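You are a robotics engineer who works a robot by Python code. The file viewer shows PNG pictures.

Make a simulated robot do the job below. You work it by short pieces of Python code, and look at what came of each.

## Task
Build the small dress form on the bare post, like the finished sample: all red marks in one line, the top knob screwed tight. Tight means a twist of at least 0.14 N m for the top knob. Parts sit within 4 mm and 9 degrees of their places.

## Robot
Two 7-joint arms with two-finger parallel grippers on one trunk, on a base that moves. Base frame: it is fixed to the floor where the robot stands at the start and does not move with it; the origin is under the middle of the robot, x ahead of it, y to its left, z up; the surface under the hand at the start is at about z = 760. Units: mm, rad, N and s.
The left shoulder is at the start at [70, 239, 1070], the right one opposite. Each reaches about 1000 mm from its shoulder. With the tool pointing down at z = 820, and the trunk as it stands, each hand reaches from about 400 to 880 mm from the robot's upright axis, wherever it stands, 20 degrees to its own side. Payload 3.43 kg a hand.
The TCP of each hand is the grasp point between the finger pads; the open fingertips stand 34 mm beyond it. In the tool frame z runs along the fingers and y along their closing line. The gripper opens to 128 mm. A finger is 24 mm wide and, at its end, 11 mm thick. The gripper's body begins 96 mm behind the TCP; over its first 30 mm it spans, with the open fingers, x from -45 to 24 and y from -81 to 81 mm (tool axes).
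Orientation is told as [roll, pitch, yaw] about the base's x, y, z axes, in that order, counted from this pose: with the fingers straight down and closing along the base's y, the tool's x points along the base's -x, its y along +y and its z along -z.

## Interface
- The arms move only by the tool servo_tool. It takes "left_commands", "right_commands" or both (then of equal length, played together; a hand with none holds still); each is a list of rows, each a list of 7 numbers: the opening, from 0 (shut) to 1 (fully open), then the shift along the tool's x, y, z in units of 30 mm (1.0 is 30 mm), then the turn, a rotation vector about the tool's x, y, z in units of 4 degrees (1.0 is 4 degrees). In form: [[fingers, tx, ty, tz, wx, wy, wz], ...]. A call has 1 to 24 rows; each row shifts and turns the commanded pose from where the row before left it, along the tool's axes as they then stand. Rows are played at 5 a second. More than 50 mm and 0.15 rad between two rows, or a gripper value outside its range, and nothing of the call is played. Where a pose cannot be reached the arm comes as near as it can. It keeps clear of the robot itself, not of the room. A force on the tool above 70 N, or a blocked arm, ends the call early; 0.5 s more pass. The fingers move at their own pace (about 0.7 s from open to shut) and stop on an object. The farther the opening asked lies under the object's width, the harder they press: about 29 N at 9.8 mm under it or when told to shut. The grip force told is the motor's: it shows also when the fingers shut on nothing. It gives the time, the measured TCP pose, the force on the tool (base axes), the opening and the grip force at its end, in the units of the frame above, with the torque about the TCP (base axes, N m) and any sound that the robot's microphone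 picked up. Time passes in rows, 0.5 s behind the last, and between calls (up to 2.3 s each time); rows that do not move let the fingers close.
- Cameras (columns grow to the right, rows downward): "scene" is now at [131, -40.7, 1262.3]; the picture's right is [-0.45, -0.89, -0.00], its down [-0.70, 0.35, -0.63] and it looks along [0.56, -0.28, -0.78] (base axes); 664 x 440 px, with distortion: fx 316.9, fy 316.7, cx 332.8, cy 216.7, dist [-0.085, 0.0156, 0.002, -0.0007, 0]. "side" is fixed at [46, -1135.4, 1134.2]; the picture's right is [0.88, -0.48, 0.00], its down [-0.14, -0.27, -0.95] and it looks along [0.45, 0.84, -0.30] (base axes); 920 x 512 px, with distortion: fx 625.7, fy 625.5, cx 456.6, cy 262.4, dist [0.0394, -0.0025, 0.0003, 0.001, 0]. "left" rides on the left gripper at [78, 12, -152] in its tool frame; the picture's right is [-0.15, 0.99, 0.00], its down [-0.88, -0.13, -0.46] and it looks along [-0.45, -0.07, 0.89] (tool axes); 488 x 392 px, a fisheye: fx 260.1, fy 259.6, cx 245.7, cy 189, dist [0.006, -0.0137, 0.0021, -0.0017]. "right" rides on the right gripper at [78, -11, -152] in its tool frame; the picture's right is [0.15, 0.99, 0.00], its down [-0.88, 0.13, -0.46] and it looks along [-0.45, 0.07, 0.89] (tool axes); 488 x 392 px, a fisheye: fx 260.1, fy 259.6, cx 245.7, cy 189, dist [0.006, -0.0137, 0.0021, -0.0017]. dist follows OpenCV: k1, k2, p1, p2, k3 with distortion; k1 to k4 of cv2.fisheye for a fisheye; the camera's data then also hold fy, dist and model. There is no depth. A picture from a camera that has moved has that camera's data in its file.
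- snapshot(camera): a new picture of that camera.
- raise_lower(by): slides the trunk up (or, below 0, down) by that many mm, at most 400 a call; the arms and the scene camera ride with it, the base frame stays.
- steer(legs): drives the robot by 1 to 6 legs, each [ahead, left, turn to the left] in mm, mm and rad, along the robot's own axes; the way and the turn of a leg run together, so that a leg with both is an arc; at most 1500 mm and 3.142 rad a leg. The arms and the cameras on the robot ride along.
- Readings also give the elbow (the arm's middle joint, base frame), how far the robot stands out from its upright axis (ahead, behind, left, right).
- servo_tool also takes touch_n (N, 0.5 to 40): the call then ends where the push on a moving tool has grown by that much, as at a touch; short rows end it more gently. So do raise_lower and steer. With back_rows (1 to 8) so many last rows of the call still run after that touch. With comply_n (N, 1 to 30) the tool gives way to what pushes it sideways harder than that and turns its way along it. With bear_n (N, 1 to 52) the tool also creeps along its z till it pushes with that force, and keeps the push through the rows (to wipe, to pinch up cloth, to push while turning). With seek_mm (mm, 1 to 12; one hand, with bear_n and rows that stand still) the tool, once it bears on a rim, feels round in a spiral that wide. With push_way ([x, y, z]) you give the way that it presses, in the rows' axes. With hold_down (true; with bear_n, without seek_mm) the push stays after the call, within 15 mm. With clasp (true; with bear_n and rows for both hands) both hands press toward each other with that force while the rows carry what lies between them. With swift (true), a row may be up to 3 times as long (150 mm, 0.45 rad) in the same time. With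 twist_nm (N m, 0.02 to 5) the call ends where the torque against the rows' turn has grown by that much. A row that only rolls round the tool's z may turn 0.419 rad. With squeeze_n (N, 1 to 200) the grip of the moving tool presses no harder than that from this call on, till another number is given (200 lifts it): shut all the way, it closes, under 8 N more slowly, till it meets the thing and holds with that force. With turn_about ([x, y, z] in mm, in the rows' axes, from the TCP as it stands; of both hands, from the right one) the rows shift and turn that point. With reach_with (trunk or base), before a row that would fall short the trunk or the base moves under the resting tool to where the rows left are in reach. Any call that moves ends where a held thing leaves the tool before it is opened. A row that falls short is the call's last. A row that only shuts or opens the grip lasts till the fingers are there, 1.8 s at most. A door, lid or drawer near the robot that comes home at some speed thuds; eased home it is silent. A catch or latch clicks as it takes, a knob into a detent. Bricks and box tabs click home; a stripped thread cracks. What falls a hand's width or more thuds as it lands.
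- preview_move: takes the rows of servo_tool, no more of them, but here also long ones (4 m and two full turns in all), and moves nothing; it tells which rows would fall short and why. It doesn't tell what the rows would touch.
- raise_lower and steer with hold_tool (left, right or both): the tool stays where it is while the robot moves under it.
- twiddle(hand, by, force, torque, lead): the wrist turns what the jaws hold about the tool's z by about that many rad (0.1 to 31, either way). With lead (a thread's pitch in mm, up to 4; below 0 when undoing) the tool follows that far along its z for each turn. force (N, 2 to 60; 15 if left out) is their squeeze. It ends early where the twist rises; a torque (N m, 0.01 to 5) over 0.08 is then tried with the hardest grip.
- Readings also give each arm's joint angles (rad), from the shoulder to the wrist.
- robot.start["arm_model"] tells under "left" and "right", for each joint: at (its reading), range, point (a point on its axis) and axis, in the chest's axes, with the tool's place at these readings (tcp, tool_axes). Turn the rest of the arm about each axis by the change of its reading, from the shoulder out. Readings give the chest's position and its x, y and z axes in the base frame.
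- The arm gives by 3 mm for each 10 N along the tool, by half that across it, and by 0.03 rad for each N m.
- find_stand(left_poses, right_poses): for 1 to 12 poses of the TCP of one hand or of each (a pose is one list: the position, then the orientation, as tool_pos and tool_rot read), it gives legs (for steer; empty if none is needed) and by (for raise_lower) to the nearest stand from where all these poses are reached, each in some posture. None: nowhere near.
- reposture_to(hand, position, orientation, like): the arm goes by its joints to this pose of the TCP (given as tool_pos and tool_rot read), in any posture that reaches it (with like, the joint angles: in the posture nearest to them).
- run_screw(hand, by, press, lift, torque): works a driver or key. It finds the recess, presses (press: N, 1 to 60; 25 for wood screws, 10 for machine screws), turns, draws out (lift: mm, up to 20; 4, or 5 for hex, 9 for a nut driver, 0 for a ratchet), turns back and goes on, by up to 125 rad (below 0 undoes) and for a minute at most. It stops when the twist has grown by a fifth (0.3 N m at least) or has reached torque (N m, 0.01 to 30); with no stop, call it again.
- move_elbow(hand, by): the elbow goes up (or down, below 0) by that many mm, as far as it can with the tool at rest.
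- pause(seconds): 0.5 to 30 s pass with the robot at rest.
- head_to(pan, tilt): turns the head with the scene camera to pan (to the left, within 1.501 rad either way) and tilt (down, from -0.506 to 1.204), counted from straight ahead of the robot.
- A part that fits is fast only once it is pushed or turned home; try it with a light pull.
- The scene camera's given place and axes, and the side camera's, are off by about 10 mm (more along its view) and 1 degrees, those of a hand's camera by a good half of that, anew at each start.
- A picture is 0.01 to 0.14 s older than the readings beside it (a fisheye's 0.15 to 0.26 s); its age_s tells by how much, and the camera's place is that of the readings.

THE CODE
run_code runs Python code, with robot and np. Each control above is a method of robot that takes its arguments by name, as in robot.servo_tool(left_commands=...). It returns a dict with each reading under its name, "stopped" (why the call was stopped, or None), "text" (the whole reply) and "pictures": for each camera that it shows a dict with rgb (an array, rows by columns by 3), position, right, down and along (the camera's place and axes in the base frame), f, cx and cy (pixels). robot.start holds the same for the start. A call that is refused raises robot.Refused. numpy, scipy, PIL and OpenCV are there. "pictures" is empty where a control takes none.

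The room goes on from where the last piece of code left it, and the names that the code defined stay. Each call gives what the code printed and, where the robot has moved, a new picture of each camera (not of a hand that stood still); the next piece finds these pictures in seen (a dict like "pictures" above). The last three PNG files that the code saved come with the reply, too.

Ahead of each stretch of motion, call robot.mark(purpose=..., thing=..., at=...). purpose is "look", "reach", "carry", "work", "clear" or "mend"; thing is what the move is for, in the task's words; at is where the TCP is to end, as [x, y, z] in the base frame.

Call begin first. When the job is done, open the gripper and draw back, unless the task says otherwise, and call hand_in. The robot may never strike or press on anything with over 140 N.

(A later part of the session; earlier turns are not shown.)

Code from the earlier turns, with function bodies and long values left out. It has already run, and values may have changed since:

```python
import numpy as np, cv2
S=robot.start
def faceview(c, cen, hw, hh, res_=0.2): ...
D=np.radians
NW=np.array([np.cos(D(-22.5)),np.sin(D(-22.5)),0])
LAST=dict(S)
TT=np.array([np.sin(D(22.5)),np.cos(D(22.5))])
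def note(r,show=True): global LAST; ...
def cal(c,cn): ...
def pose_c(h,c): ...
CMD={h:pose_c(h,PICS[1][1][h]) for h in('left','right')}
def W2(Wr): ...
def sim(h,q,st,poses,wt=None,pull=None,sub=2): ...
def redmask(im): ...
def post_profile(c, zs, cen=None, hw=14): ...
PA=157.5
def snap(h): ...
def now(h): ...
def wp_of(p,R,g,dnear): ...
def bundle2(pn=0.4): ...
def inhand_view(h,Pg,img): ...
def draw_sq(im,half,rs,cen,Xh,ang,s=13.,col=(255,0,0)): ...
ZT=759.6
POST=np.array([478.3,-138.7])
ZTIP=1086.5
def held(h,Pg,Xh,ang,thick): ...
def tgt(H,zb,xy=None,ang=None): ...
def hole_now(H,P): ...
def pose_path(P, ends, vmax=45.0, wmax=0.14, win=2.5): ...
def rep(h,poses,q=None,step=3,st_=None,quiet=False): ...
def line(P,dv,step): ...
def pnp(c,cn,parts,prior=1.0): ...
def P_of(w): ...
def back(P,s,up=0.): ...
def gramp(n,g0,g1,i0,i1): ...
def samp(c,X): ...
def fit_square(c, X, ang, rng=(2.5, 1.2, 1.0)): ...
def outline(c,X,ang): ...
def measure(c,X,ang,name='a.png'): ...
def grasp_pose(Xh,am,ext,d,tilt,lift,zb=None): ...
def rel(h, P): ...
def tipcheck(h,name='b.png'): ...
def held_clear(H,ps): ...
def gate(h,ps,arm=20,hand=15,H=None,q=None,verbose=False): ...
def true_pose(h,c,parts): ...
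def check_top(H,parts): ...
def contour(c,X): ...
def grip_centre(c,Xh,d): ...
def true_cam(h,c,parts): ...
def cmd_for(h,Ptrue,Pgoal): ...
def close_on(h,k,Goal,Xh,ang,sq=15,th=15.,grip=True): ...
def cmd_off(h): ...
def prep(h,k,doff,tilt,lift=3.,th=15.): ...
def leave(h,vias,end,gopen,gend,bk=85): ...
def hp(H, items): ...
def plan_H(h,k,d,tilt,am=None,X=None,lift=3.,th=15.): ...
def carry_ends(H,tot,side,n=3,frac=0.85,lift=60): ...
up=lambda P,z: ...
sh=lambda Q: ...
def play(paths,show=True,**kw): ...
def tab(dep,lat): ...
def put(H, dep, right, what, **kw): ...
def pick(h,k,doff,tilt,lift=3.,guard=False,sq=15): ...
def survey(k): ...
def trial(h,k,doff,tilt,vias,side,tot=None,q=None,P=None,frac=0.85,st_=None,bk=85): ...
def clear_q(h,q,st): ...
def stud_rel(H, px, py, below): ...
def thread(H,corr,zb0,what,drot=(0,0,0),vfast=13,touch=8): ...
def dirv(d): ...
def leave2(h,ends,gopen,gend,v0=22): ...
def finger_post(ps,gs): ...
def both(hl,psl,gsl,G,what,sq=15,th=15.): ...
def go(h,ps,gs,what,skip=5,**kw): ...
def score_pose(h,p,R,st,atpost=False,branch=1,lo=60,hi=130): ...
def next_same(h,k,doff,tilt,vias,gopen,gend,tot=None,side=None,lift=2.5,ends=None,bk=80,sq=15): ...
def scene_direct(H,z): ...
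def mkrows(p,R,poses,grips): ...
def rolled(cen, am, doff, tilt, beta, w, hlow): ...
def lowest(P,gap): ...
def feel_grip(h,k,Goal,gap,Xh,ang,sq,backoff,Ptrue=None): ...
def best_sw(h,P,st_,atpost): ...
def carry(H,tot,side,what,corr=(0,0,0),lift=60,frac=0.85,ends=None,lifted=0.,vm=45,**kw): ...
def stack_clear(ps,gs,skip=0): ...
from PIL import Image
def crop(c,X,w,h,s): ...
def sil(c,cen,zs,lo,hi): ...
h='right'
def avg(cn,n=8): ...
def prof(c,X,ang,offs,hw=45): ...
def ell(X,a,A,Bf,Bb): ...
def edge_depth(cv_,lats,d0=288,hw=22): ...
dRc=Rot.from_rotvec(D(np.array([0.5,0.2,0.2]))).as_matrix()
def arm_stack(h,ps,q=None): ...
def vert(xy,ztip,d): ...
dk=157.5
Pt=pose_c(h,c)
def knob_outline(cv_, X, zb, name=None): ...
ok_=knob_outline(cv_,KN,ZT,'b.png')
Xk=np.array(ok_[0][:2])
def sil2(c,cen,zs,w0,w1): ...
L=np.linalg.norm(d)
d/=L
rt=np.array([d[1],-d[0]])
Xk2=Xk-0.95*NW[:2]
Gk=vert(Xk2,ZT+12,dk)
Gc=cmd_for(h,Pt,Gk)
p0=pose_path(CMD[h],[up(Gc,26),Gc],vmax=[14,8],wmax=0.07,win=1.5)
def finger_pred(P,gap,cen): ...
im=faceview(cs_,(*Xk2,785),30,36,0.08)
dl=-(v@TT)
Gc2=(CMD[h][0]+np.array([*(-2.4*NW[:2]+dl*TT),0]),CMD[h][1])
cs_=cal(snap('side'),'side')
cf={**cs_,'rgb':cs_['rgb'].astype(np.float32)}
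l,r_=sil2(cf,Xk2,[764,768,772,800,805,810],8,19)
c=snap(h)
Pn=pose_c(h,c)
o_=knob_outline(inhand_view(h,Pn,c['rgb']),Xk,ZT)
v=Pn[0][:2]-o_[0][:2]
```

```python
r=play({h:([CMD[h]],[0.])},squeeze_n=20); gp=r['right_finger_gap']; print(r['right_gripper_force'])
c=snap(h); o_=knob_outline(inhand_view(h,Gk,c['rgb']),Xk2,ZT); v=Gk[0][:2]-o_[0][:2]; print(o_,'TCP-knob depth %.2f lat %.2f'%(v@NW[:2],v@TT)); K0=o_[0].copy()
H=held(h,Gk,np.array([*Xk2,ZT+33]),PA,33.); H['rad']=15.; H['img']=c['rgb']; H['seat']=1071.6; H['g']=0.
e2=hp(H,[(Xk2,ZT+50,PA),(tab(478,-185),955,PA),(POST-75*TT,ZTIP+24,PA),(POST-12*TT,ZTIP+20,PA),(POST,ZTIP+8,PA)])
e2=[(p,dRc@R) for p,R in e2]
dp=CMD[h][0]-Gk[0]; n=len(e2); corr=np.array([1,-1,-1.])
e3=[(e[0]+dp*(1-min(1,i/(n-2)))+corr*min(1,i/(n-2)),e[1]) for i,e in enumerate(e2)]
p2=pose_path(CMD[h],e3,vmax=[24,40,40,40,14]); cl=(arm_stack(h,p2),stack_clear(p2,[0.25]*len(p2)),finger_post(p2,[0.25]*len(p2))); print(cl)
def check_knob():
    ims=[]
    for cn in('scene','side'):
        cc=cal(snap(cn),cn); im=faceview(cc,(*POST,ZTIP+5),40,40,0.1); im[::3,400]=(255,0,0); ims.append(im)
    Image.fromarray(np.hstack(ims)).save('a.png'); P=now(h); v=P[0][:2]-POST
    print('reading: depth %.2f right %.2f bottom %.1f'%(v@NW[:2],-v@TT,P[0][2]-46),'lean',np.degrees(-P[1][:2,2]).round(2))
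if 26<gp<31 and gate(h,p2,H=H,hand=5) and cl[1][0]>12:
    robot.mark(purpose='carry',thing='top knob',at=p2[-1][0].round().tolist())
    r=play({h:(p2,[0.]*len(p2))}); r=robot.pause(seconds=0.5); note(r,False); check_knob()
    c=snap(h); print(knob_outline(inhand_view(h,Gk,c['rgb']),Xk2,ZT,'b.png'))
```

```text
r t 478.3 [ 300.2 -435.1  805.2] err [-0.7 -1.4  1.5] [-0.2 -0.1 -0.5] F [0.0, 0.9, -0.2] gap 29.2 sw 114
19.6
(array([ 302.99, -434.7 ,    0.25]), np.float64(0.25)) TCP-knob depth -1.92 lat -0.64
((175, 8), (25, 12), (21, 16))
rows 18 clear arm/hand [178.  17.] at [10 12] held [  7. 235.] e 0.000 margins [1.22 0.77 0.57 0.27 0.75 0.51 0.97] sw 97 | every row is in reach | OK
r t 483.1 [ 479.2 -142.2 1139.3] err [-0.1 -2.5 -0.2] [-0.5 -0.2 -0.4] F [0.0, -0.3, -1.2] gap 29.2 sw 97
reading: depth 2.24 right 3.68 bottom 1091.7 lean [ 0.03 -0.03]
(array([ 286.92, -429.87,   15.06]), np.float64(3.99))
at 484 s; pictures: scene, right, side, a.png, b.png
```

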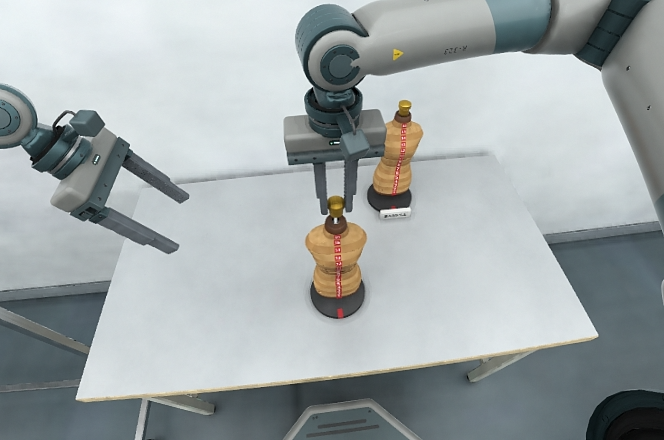

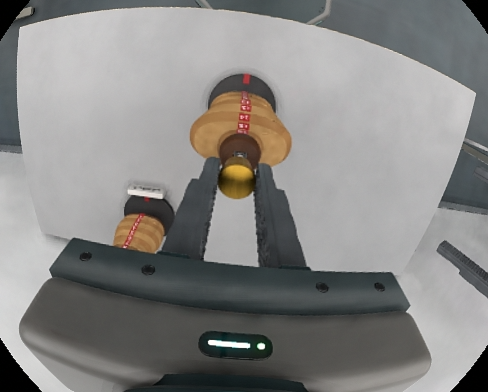

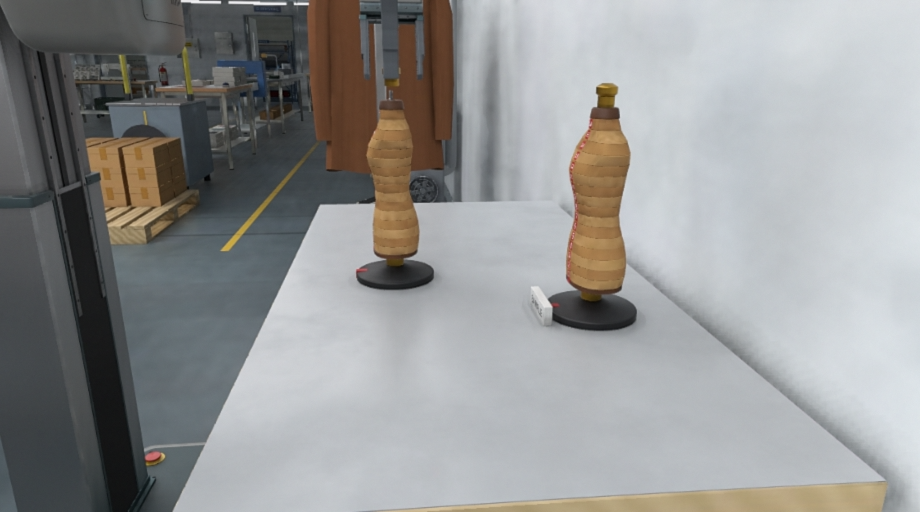

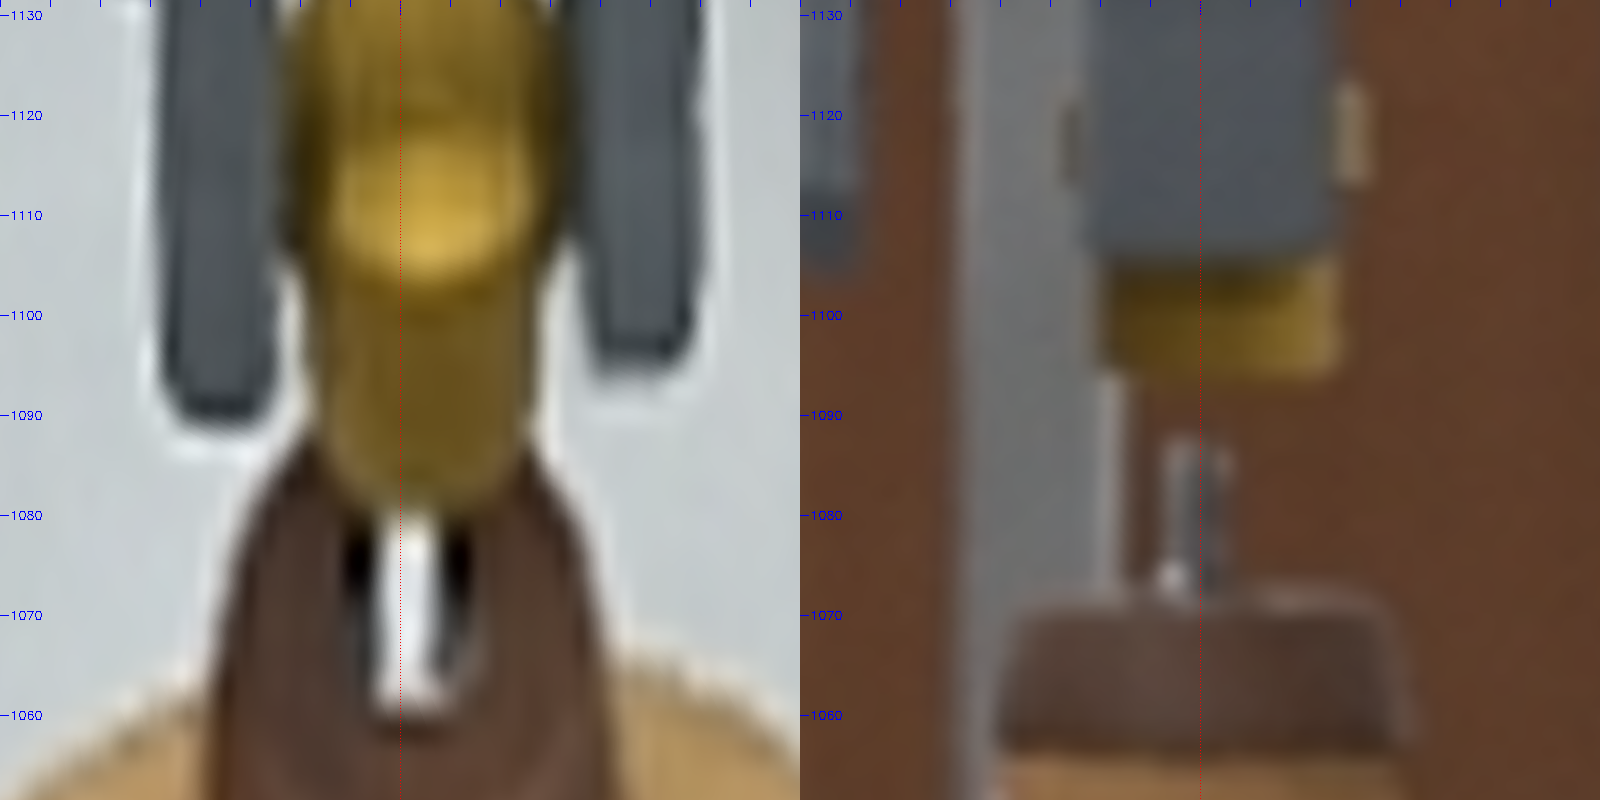

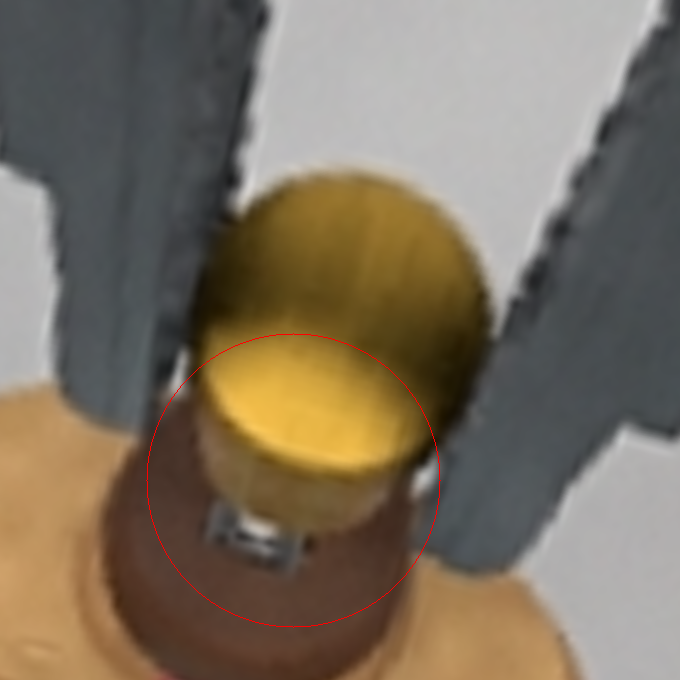

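```python
P=CMD[h]; dv=np.array([*(-2.1*NW[:2]+1.1*TT),0])
robot.mark(purpose='carry',thing='top knob',at=(P[0]+dv+[0,0,-8]).round().tolist())
r=play({h:([(P[0]+dv*0.8+[0,0,-2],P[1]),(P[0]+dv+[0,0,-4],P[1]),(P[0]+dv+[0,0,-4],P[1])],[0.]*3)},touch_n=4); check_knob()
```

```text
r t 484.4 [ 477.6 -139.1 1135.8] err [-0.2 -1.2  0.3] [-0.3 -0.1 -0.3] F [-0.8, -0.3, -1.9] gap 29.2 sw 97
reading: depth -0.34 right 0.74 bottom 1089.0 lean [ 0.06 -0.17]
at 484 s; pictures: scene, right, side, a.png
```

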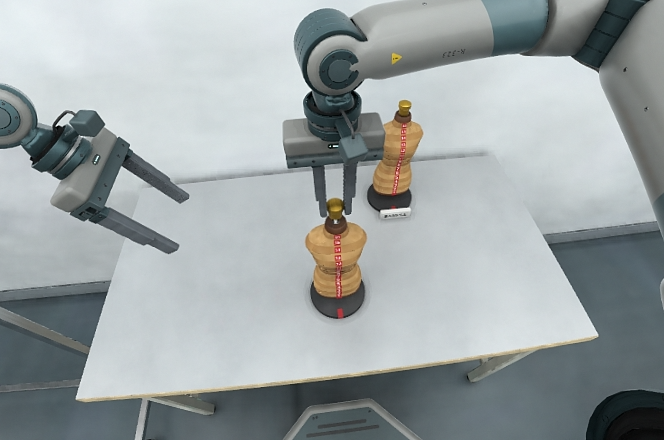

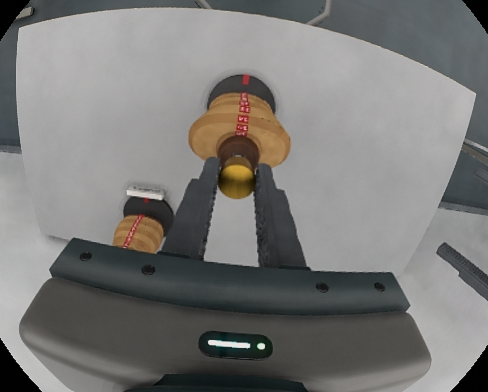

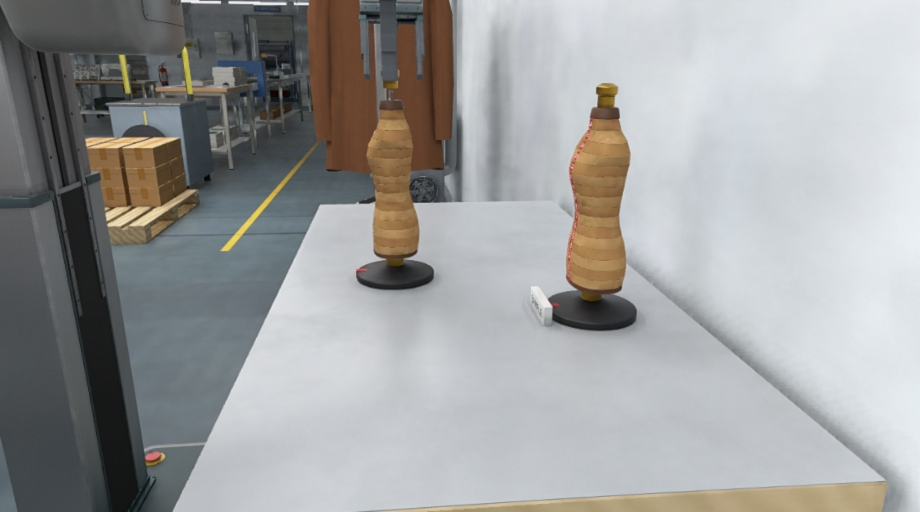

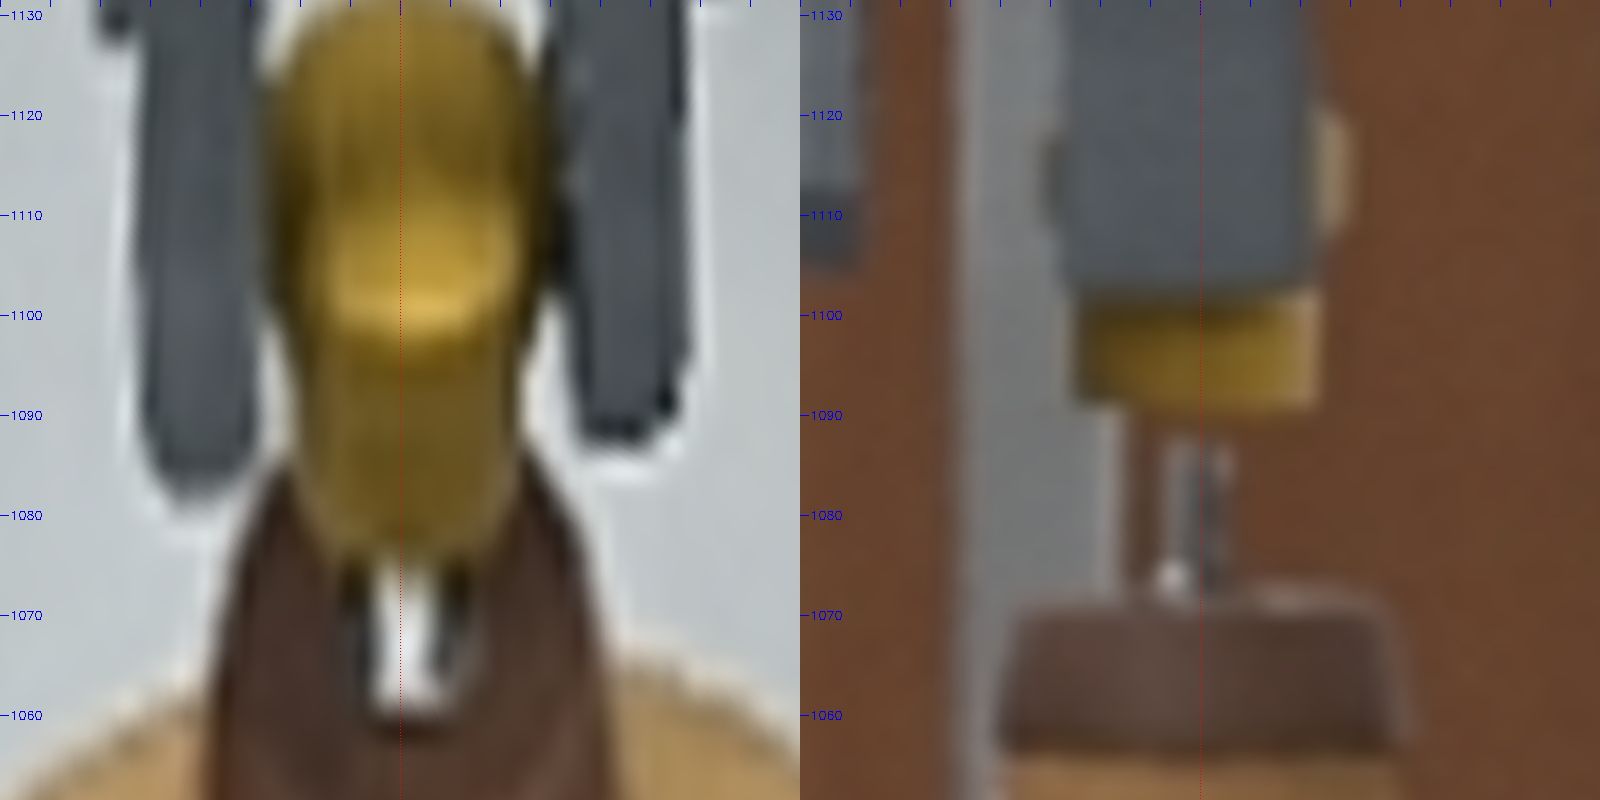

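```python
P=CMD[h]; z0=now(h)[0][2]
robot.mark(purpose='carry',thing='top knob',at=(P[0]+[0,0,-10]).round().tolist())
ps=line(P,[0,0,-20],2.); r=play({h:(ps,[0.]*len(ps))},touch_n=5); print(r['text'][-420:]); print('sank',round(P[0][2]-CMD[h][0][2],1),round(z0-now(h)[0][2],1)); check_knob()
```

```text
r t 486.9 [ 477.9 -138.3 1121. ] err [ 0.1 -0.4  0.3] [-0.5 -0.2 -0.3] F [0.1, -0.7, -1.3] gap 29.2 sw 97
NOTE stopped in row 10 (right hand): the force on the tool changed by as much as {}
[-822.0, 118.0]
robot x, y, heading: [50.4, 64.3, -0.396]
stands out: [557.0, 299.0, 699.0, 423.0]
chest position: [53.9, 64.3, 1341.2]
chest axes: [[0.9226, -0.3856, -0.0038], [0.3856, 0.9227, -0.0011], [0.004, -0.0004, 1.0]]
head pan, tilt: [-0.101, 0.92]
stopped in row 10 (right hand): the force on the tool changed by as much as was asked; the commanded pose now lies on the row's line, as far along as the tool got
sank 14.8 14.8
reading: depth -0.44 right -0.24 bottom 1074.2 lean [-0.  0.]
at 487 s; pictures: scene, right, side, a.png
```

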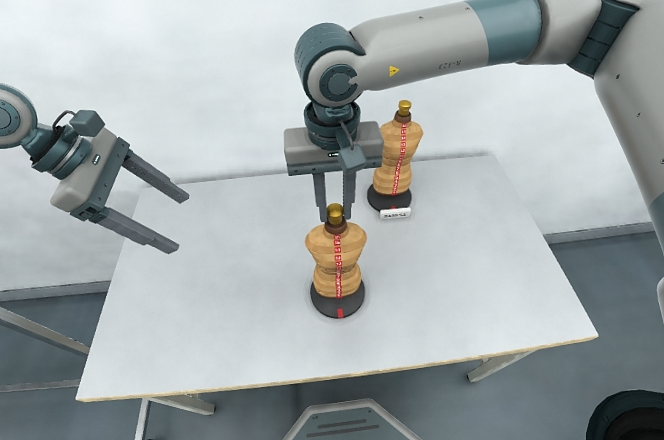

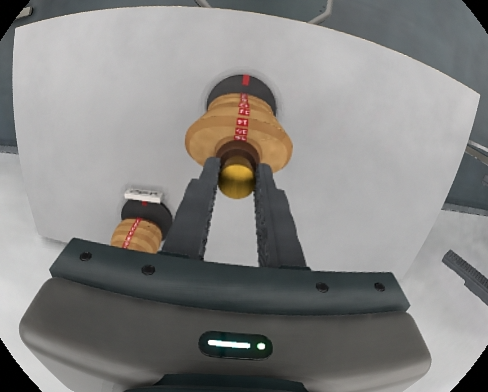

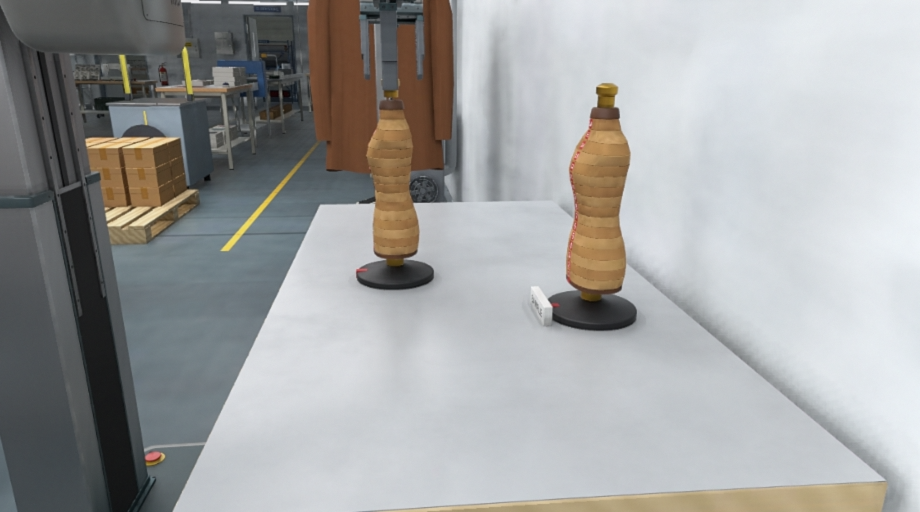

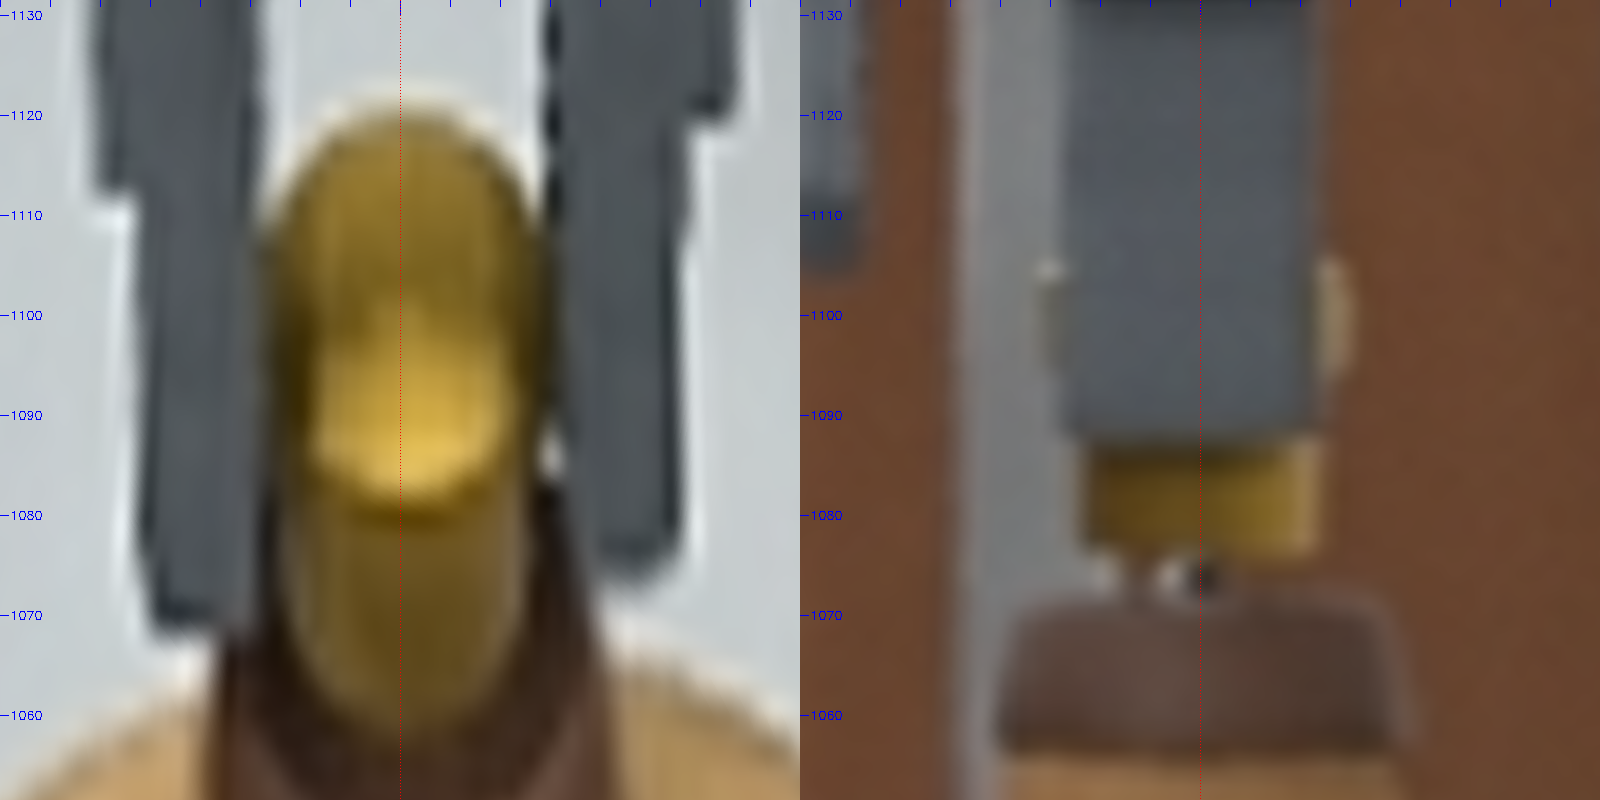

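```python
def show(r):
    note(r,False); P=now(h); v=P[0][:2]-POST
    print('t',r['time_s'],'z %.1f/%.1f'%(P[0][2],r['right_tool_pos'][2]),'depth %.1f right %.1f'%(v@NW[:2],-v@TT),'lean',np.degrees(-P[1][:2,2]).round(2),'F',r['right_ft_force'],'T',r['right_ft_torque'],'gap',r['right_finger_gap'],r['right_gripper_force'],'q7',r['right_joint angles'][6])
    print('stopped:',r['stopped'],{k:r[k] for k in r if not(k.startswith(('left','right')) and 'short' not in k or k in S)})
print(LAST['right_joint angles'],LAST["right joints allow a turn about the tool's z of"])
robot.mark(purpose='work',thing='top knob',at=now(h)[0].round().tolist())
rows=[[0,0,0,0,0,0,0]]+[[0,0,0,0,0,0,w] for w in [2,3.5]+[4.5]*11+[3]]
print(sum(x[6] for x in rows)*D(4))
r=robot.servo_tool(right_commands=rows,bear_n=4,twist_nm=0.12,turn_about=[-0.7,0,0]); show(r); check_knob()
```

```text
[1.698, 0.361, -1.665, 2.066, -1.494, 1.471, -1.445] [4.887, -1.396]
4.049163864626845
t 490.8 z 1120.1/1122.7 depth 0.7 right 2.1 lean [-0.11  0.17] F [1.0, -2.5, 3.2] T [0.05, -0.03, 0.01] gap 29.2 19.5 q7 2.599
stopped: None {}
reading: depth 0.71 right 2.07 bottom 1074.1 lean [-0.11  0.17]
at 491 s; pictures: scene, right, side, a.png
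```

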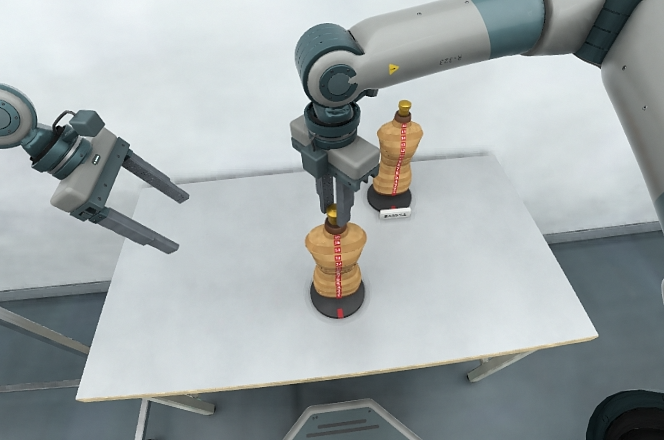

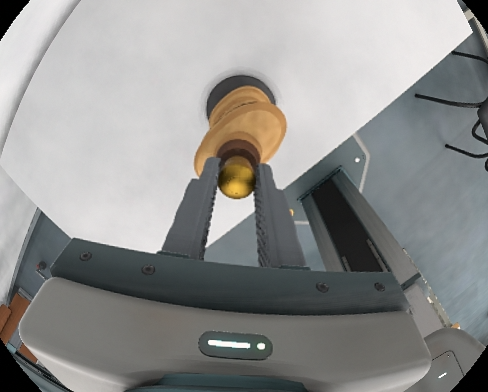

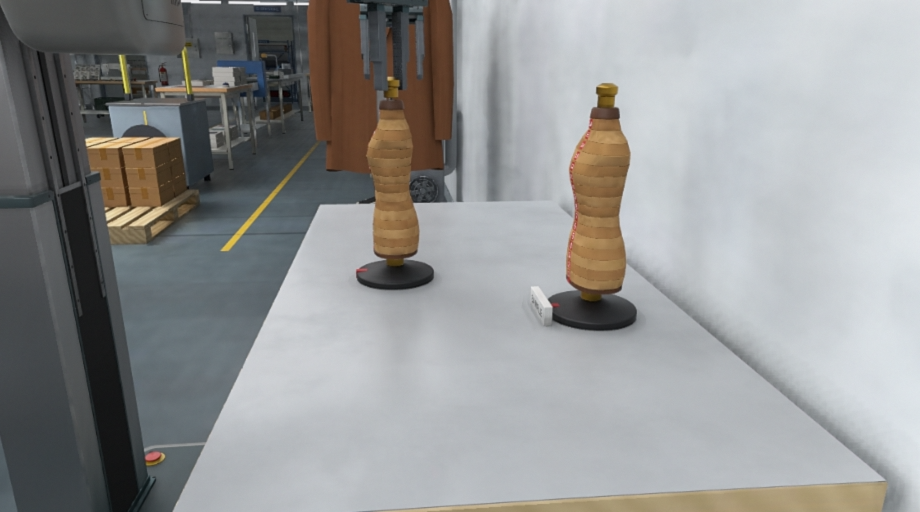

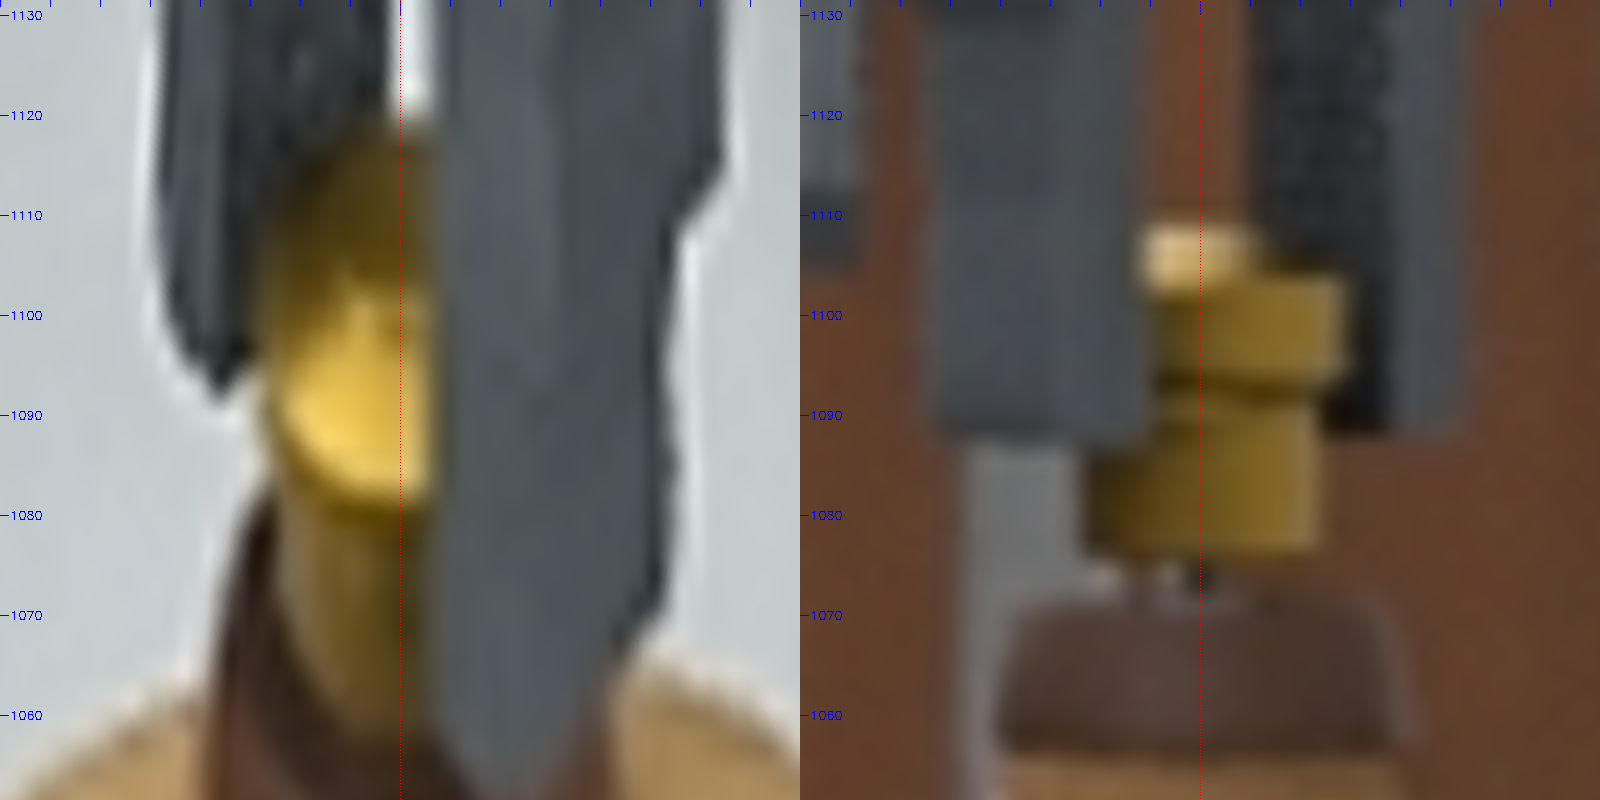

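```python
robot.mark(purpose='work',thing='top knob',at=now(h)[0].round().tolist())
r=robot.twiddle(hand='right',by=6.3,force=15,torque=0.2,lead=1.5); show(r); print(r['text'][-600:]); check_knob()
```

```text
t 516.3 z 1118.9/1121.0 depth 1.4 right 2.1 lean [0.1  0.42] F [-0.2, 0.5, 0.4] T [-0.02, 0.02, 0.02] gap 45.5 0.1 q7 2.62
stopped: None {'fingers rolled': 6.283, 'strokes': 3}
 0.004, 1.831]
right_ft_force: [-0.2, 0.5, 0.4]
right_mean force: [0.14, -0.15, -0.04]
right_ft_torque: [-0.02, 0.02, 0.02]
right_finger_gap: 45.5
right_gripper_force: 0.1
right_joint angles: [1.518, 0.356, -1.456, 2.061, -1.571, 1.684, 2.62]
right_elbow: [355.2, -451.3, 1322.1]
trunk travel left (down, up): [-822.0, 118.0]
robot x, y, heading: [50.4, 64.3, -0.396]
stands out: [556.0, 299.0, 699.0, 421.0]
chest position: [53.6, 65.4, 1339.7]
chest axes: [[0.9226, -0.3856, -0.0038], [0.3856, 0.9227, -0.0013], [0.004, -0.0002, 1.0]]
head pan, tilt: [-0.101, 0.92]
fingers rolled: 6.283
strokes: 3
reading: depth 1.38 right 2.07 bottom 1072.9 lean [0.1  0.42]
at 516 s; pictures: scene, right, side, a.png
```

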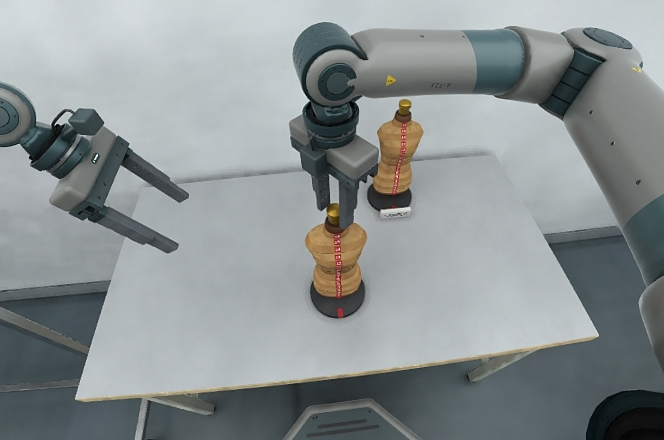

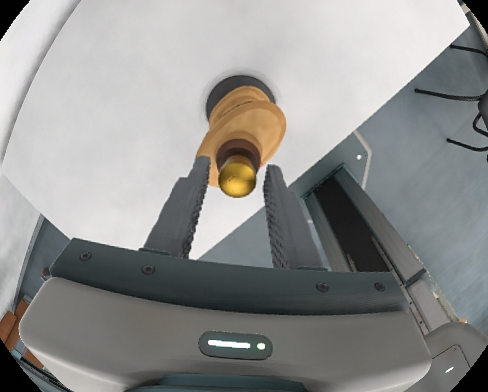

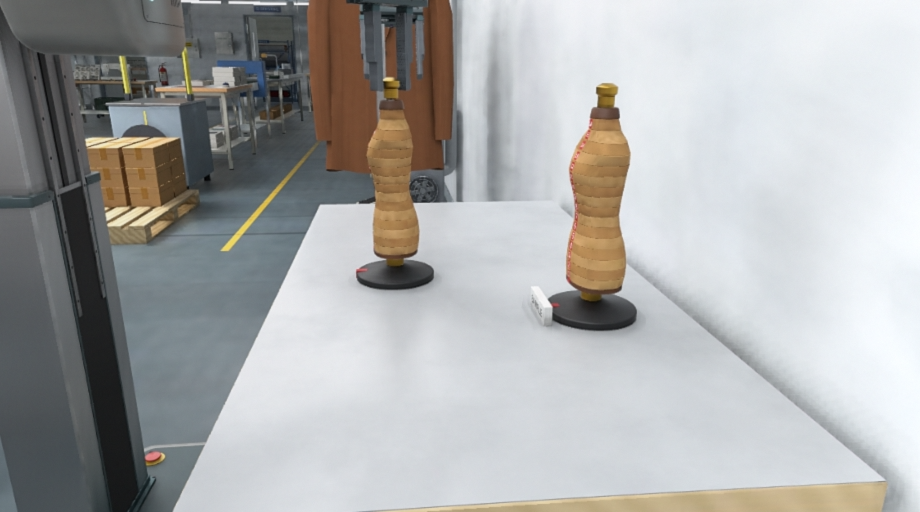

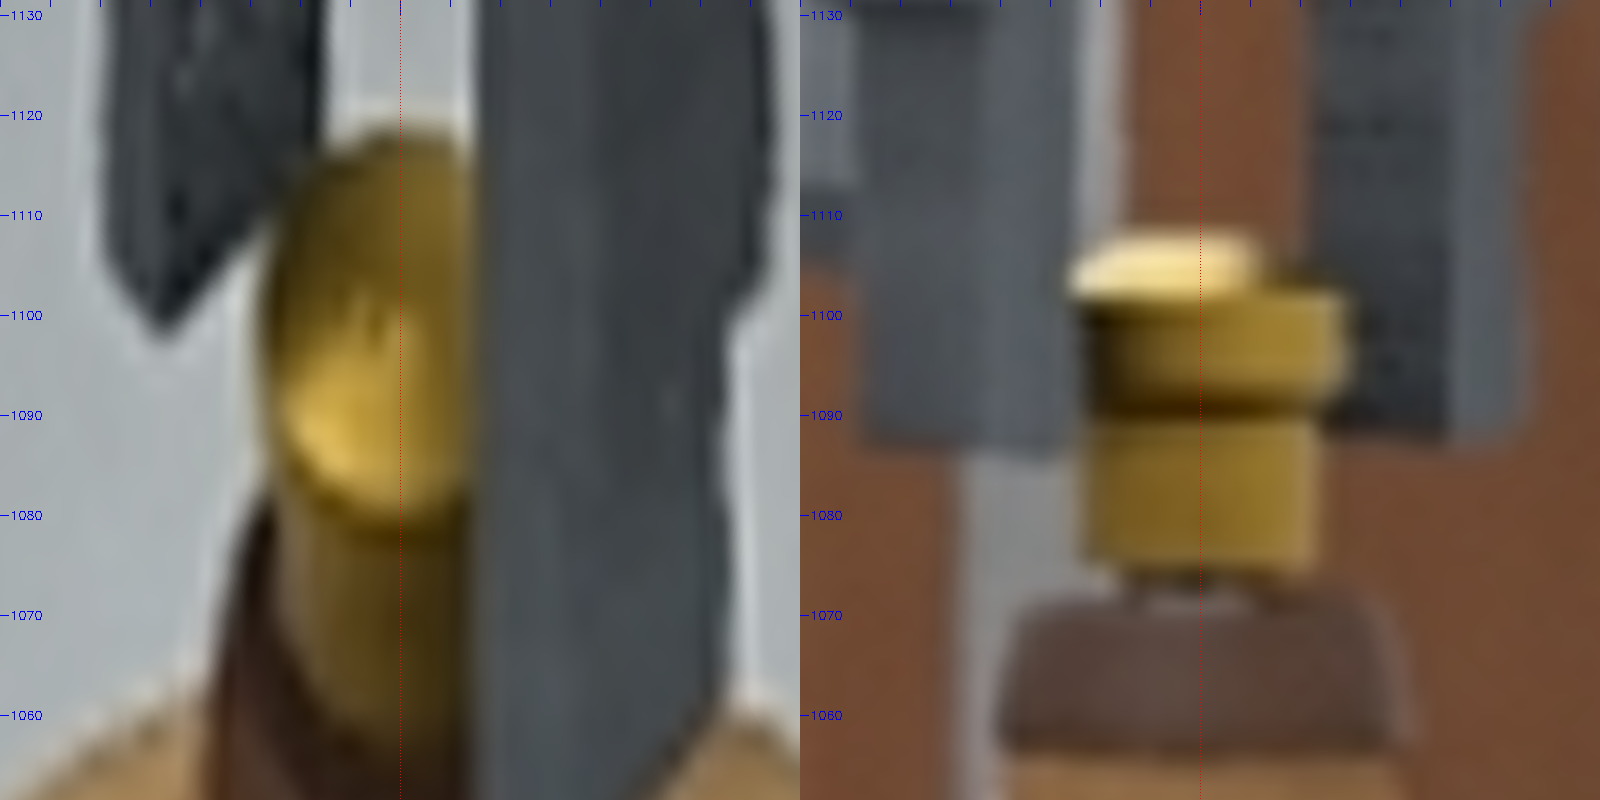

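```python
def stroke(sq=10,tw=0.08):
    q7=LAST['right_joint angles'][6]; a=q7+2.68; prof_=np.array([0.45,0.8]+[1]*12+[0.8,0.45]); w=prof_/prof_.sum()
    g=41/128; rows=([[g,0,0,0,0,0,0]] if LAST['right_finger_gap']<35 else [])+[[g,0,0,0,0,0,-a*x/D(4)] for x in w]+[[0,0,0,0,0,0,0]]
    r=robot.servo_tool(right_commands=rows,squeeze_n=sq); show(r)
    if r['stopped'] or 'short' in r['text'] or not 27<r['right_finger_gap']<32 or np.linalg.norm(r['right_ft_force'][:2])>6: return None
    a=2.65-r['right_joint angles'][6]; prof_=np.array([0.45,0.8]+[1]*14+[0.8,0.45]); w=prof_/prof_.sum()
    r=robot.servo_tool(right_commands=[[0,0,0,1.1*a*x/(2*np.pi)/30,0,0,a*x/D(4)] for x in w],twist_nm=tw); show(r); return r
robot.mark(purpose='work',thing='top knob',at=now(h)[0].round().tolist())
r=stroke(); check_knob()
```

```text
t 521.0 z 1119.3/1120.8 depth -0.9 right 0.2 lean [0.15 0.19] F [1.2, -0.1, 0.4] T [0.02, -0.04, 0.0] gap 29.5 8.1 q7 -2.683
stopped: None {}
t 525.2 z 1118.4/1119.9 depth 0.5 right 0.6 lean [0.09 0.1 ] F [-1.0, -0.4, 0.0] T [-0.03, -0.03, 0.05] gap 29.5 8.5 q7 2.649
stopped: None {}
reading: depth 0.46 right 0.64 bottom 1072.4 lean [0.09 0.1 ]
at 525 s; pictures: scene, right, side, a.png
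```

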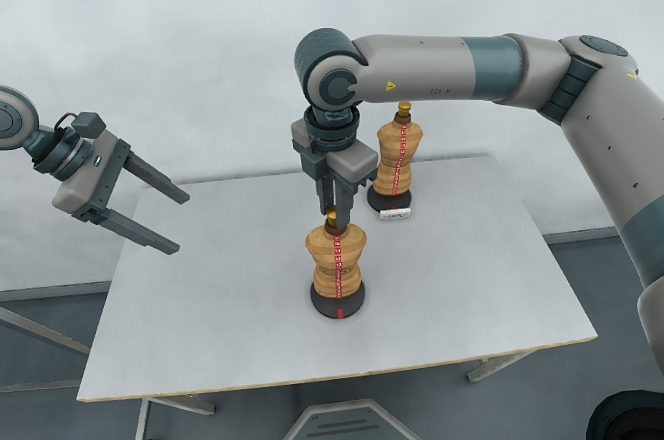

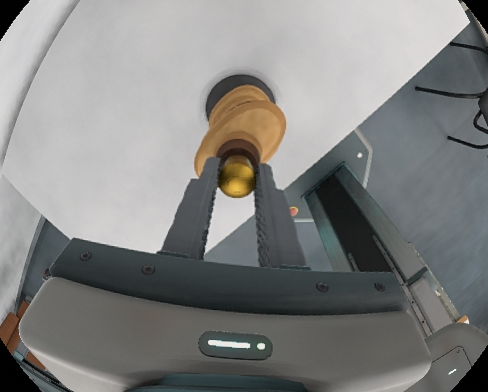

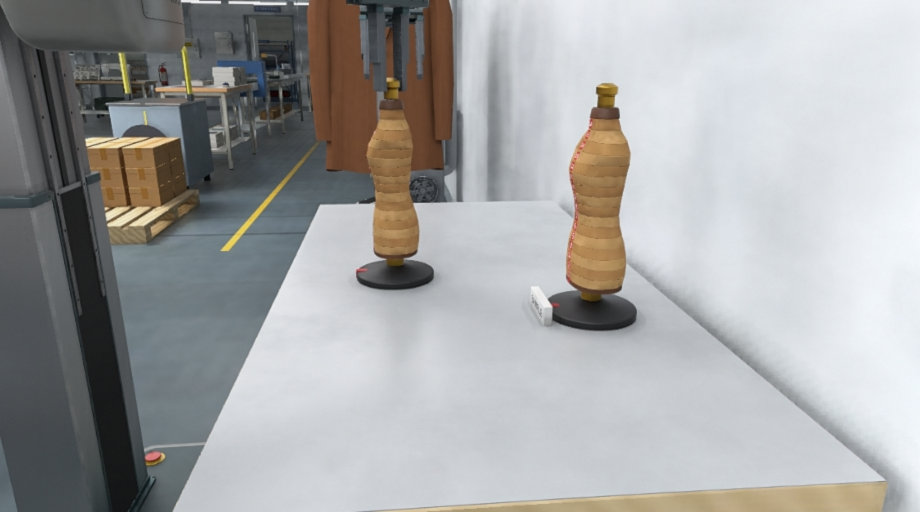

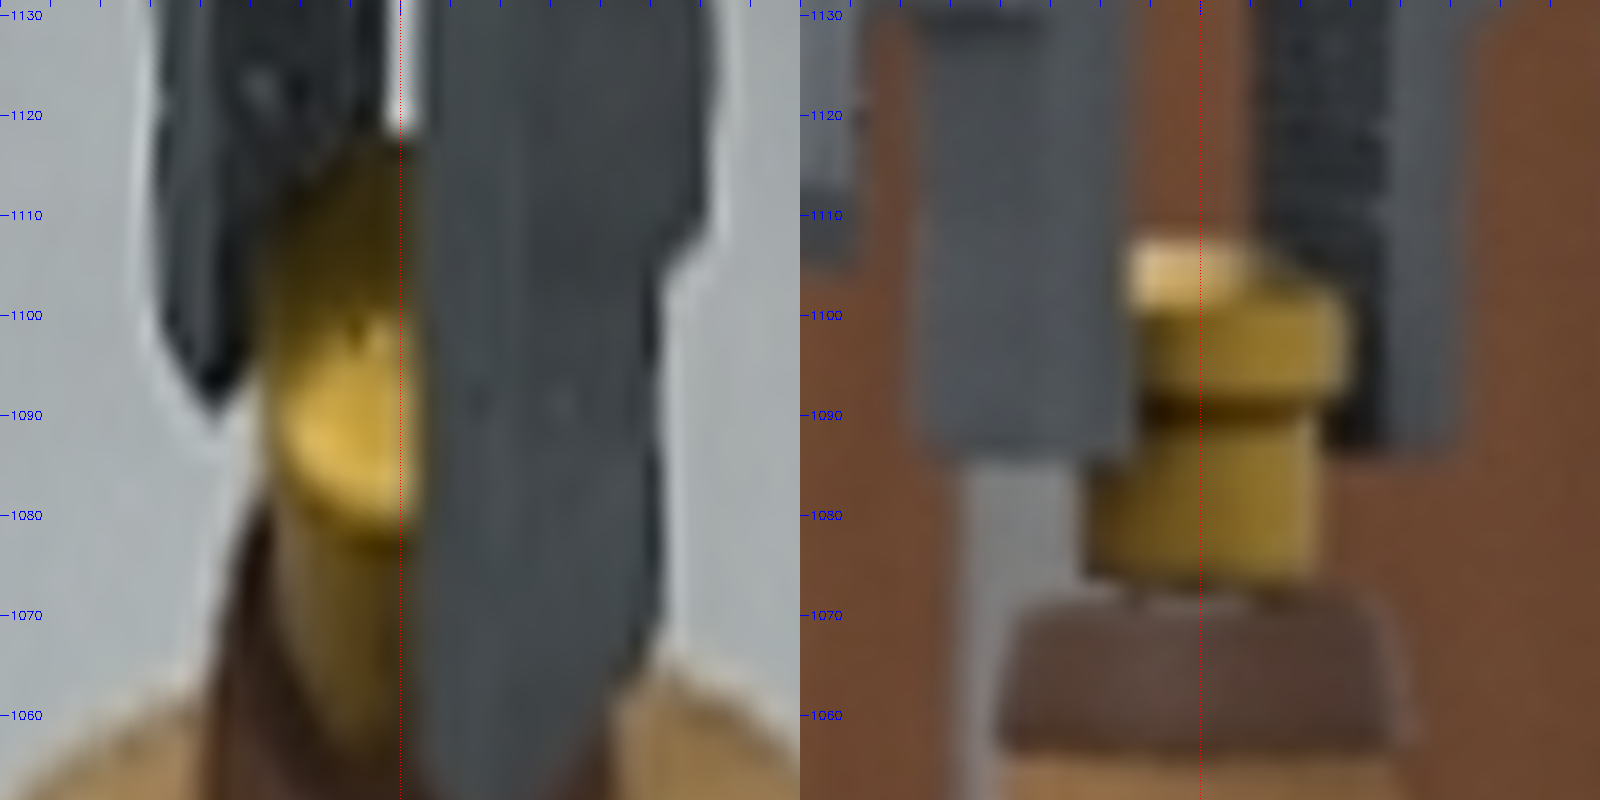

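```python
r=stroke(); check_knob()
```

```text
t 530.1 z 1118.2/1119.2 depth 0.5 right 1.1 lean [0.08 0.43] F [1.8, -1.7, -0.3] T [0.05, 0.04, 0.04] gap 29.6 7.8 q7 -2.674
stopped: None {}
t 534.3 z 1116.7/1117.3 depth 0.1 right 1.0 lean [0.09 0.33] F [2.7, -1.4, 0.4] T [-0.03, -0.07, 0.0] gap 29.6 8.4 q7 2.651
stopped: None {}
reading: depth 0.07 right 0.96 bottom 1070.7 lean [0.09 0.33]
at 534 s; pictures: scene, side, a.png
```

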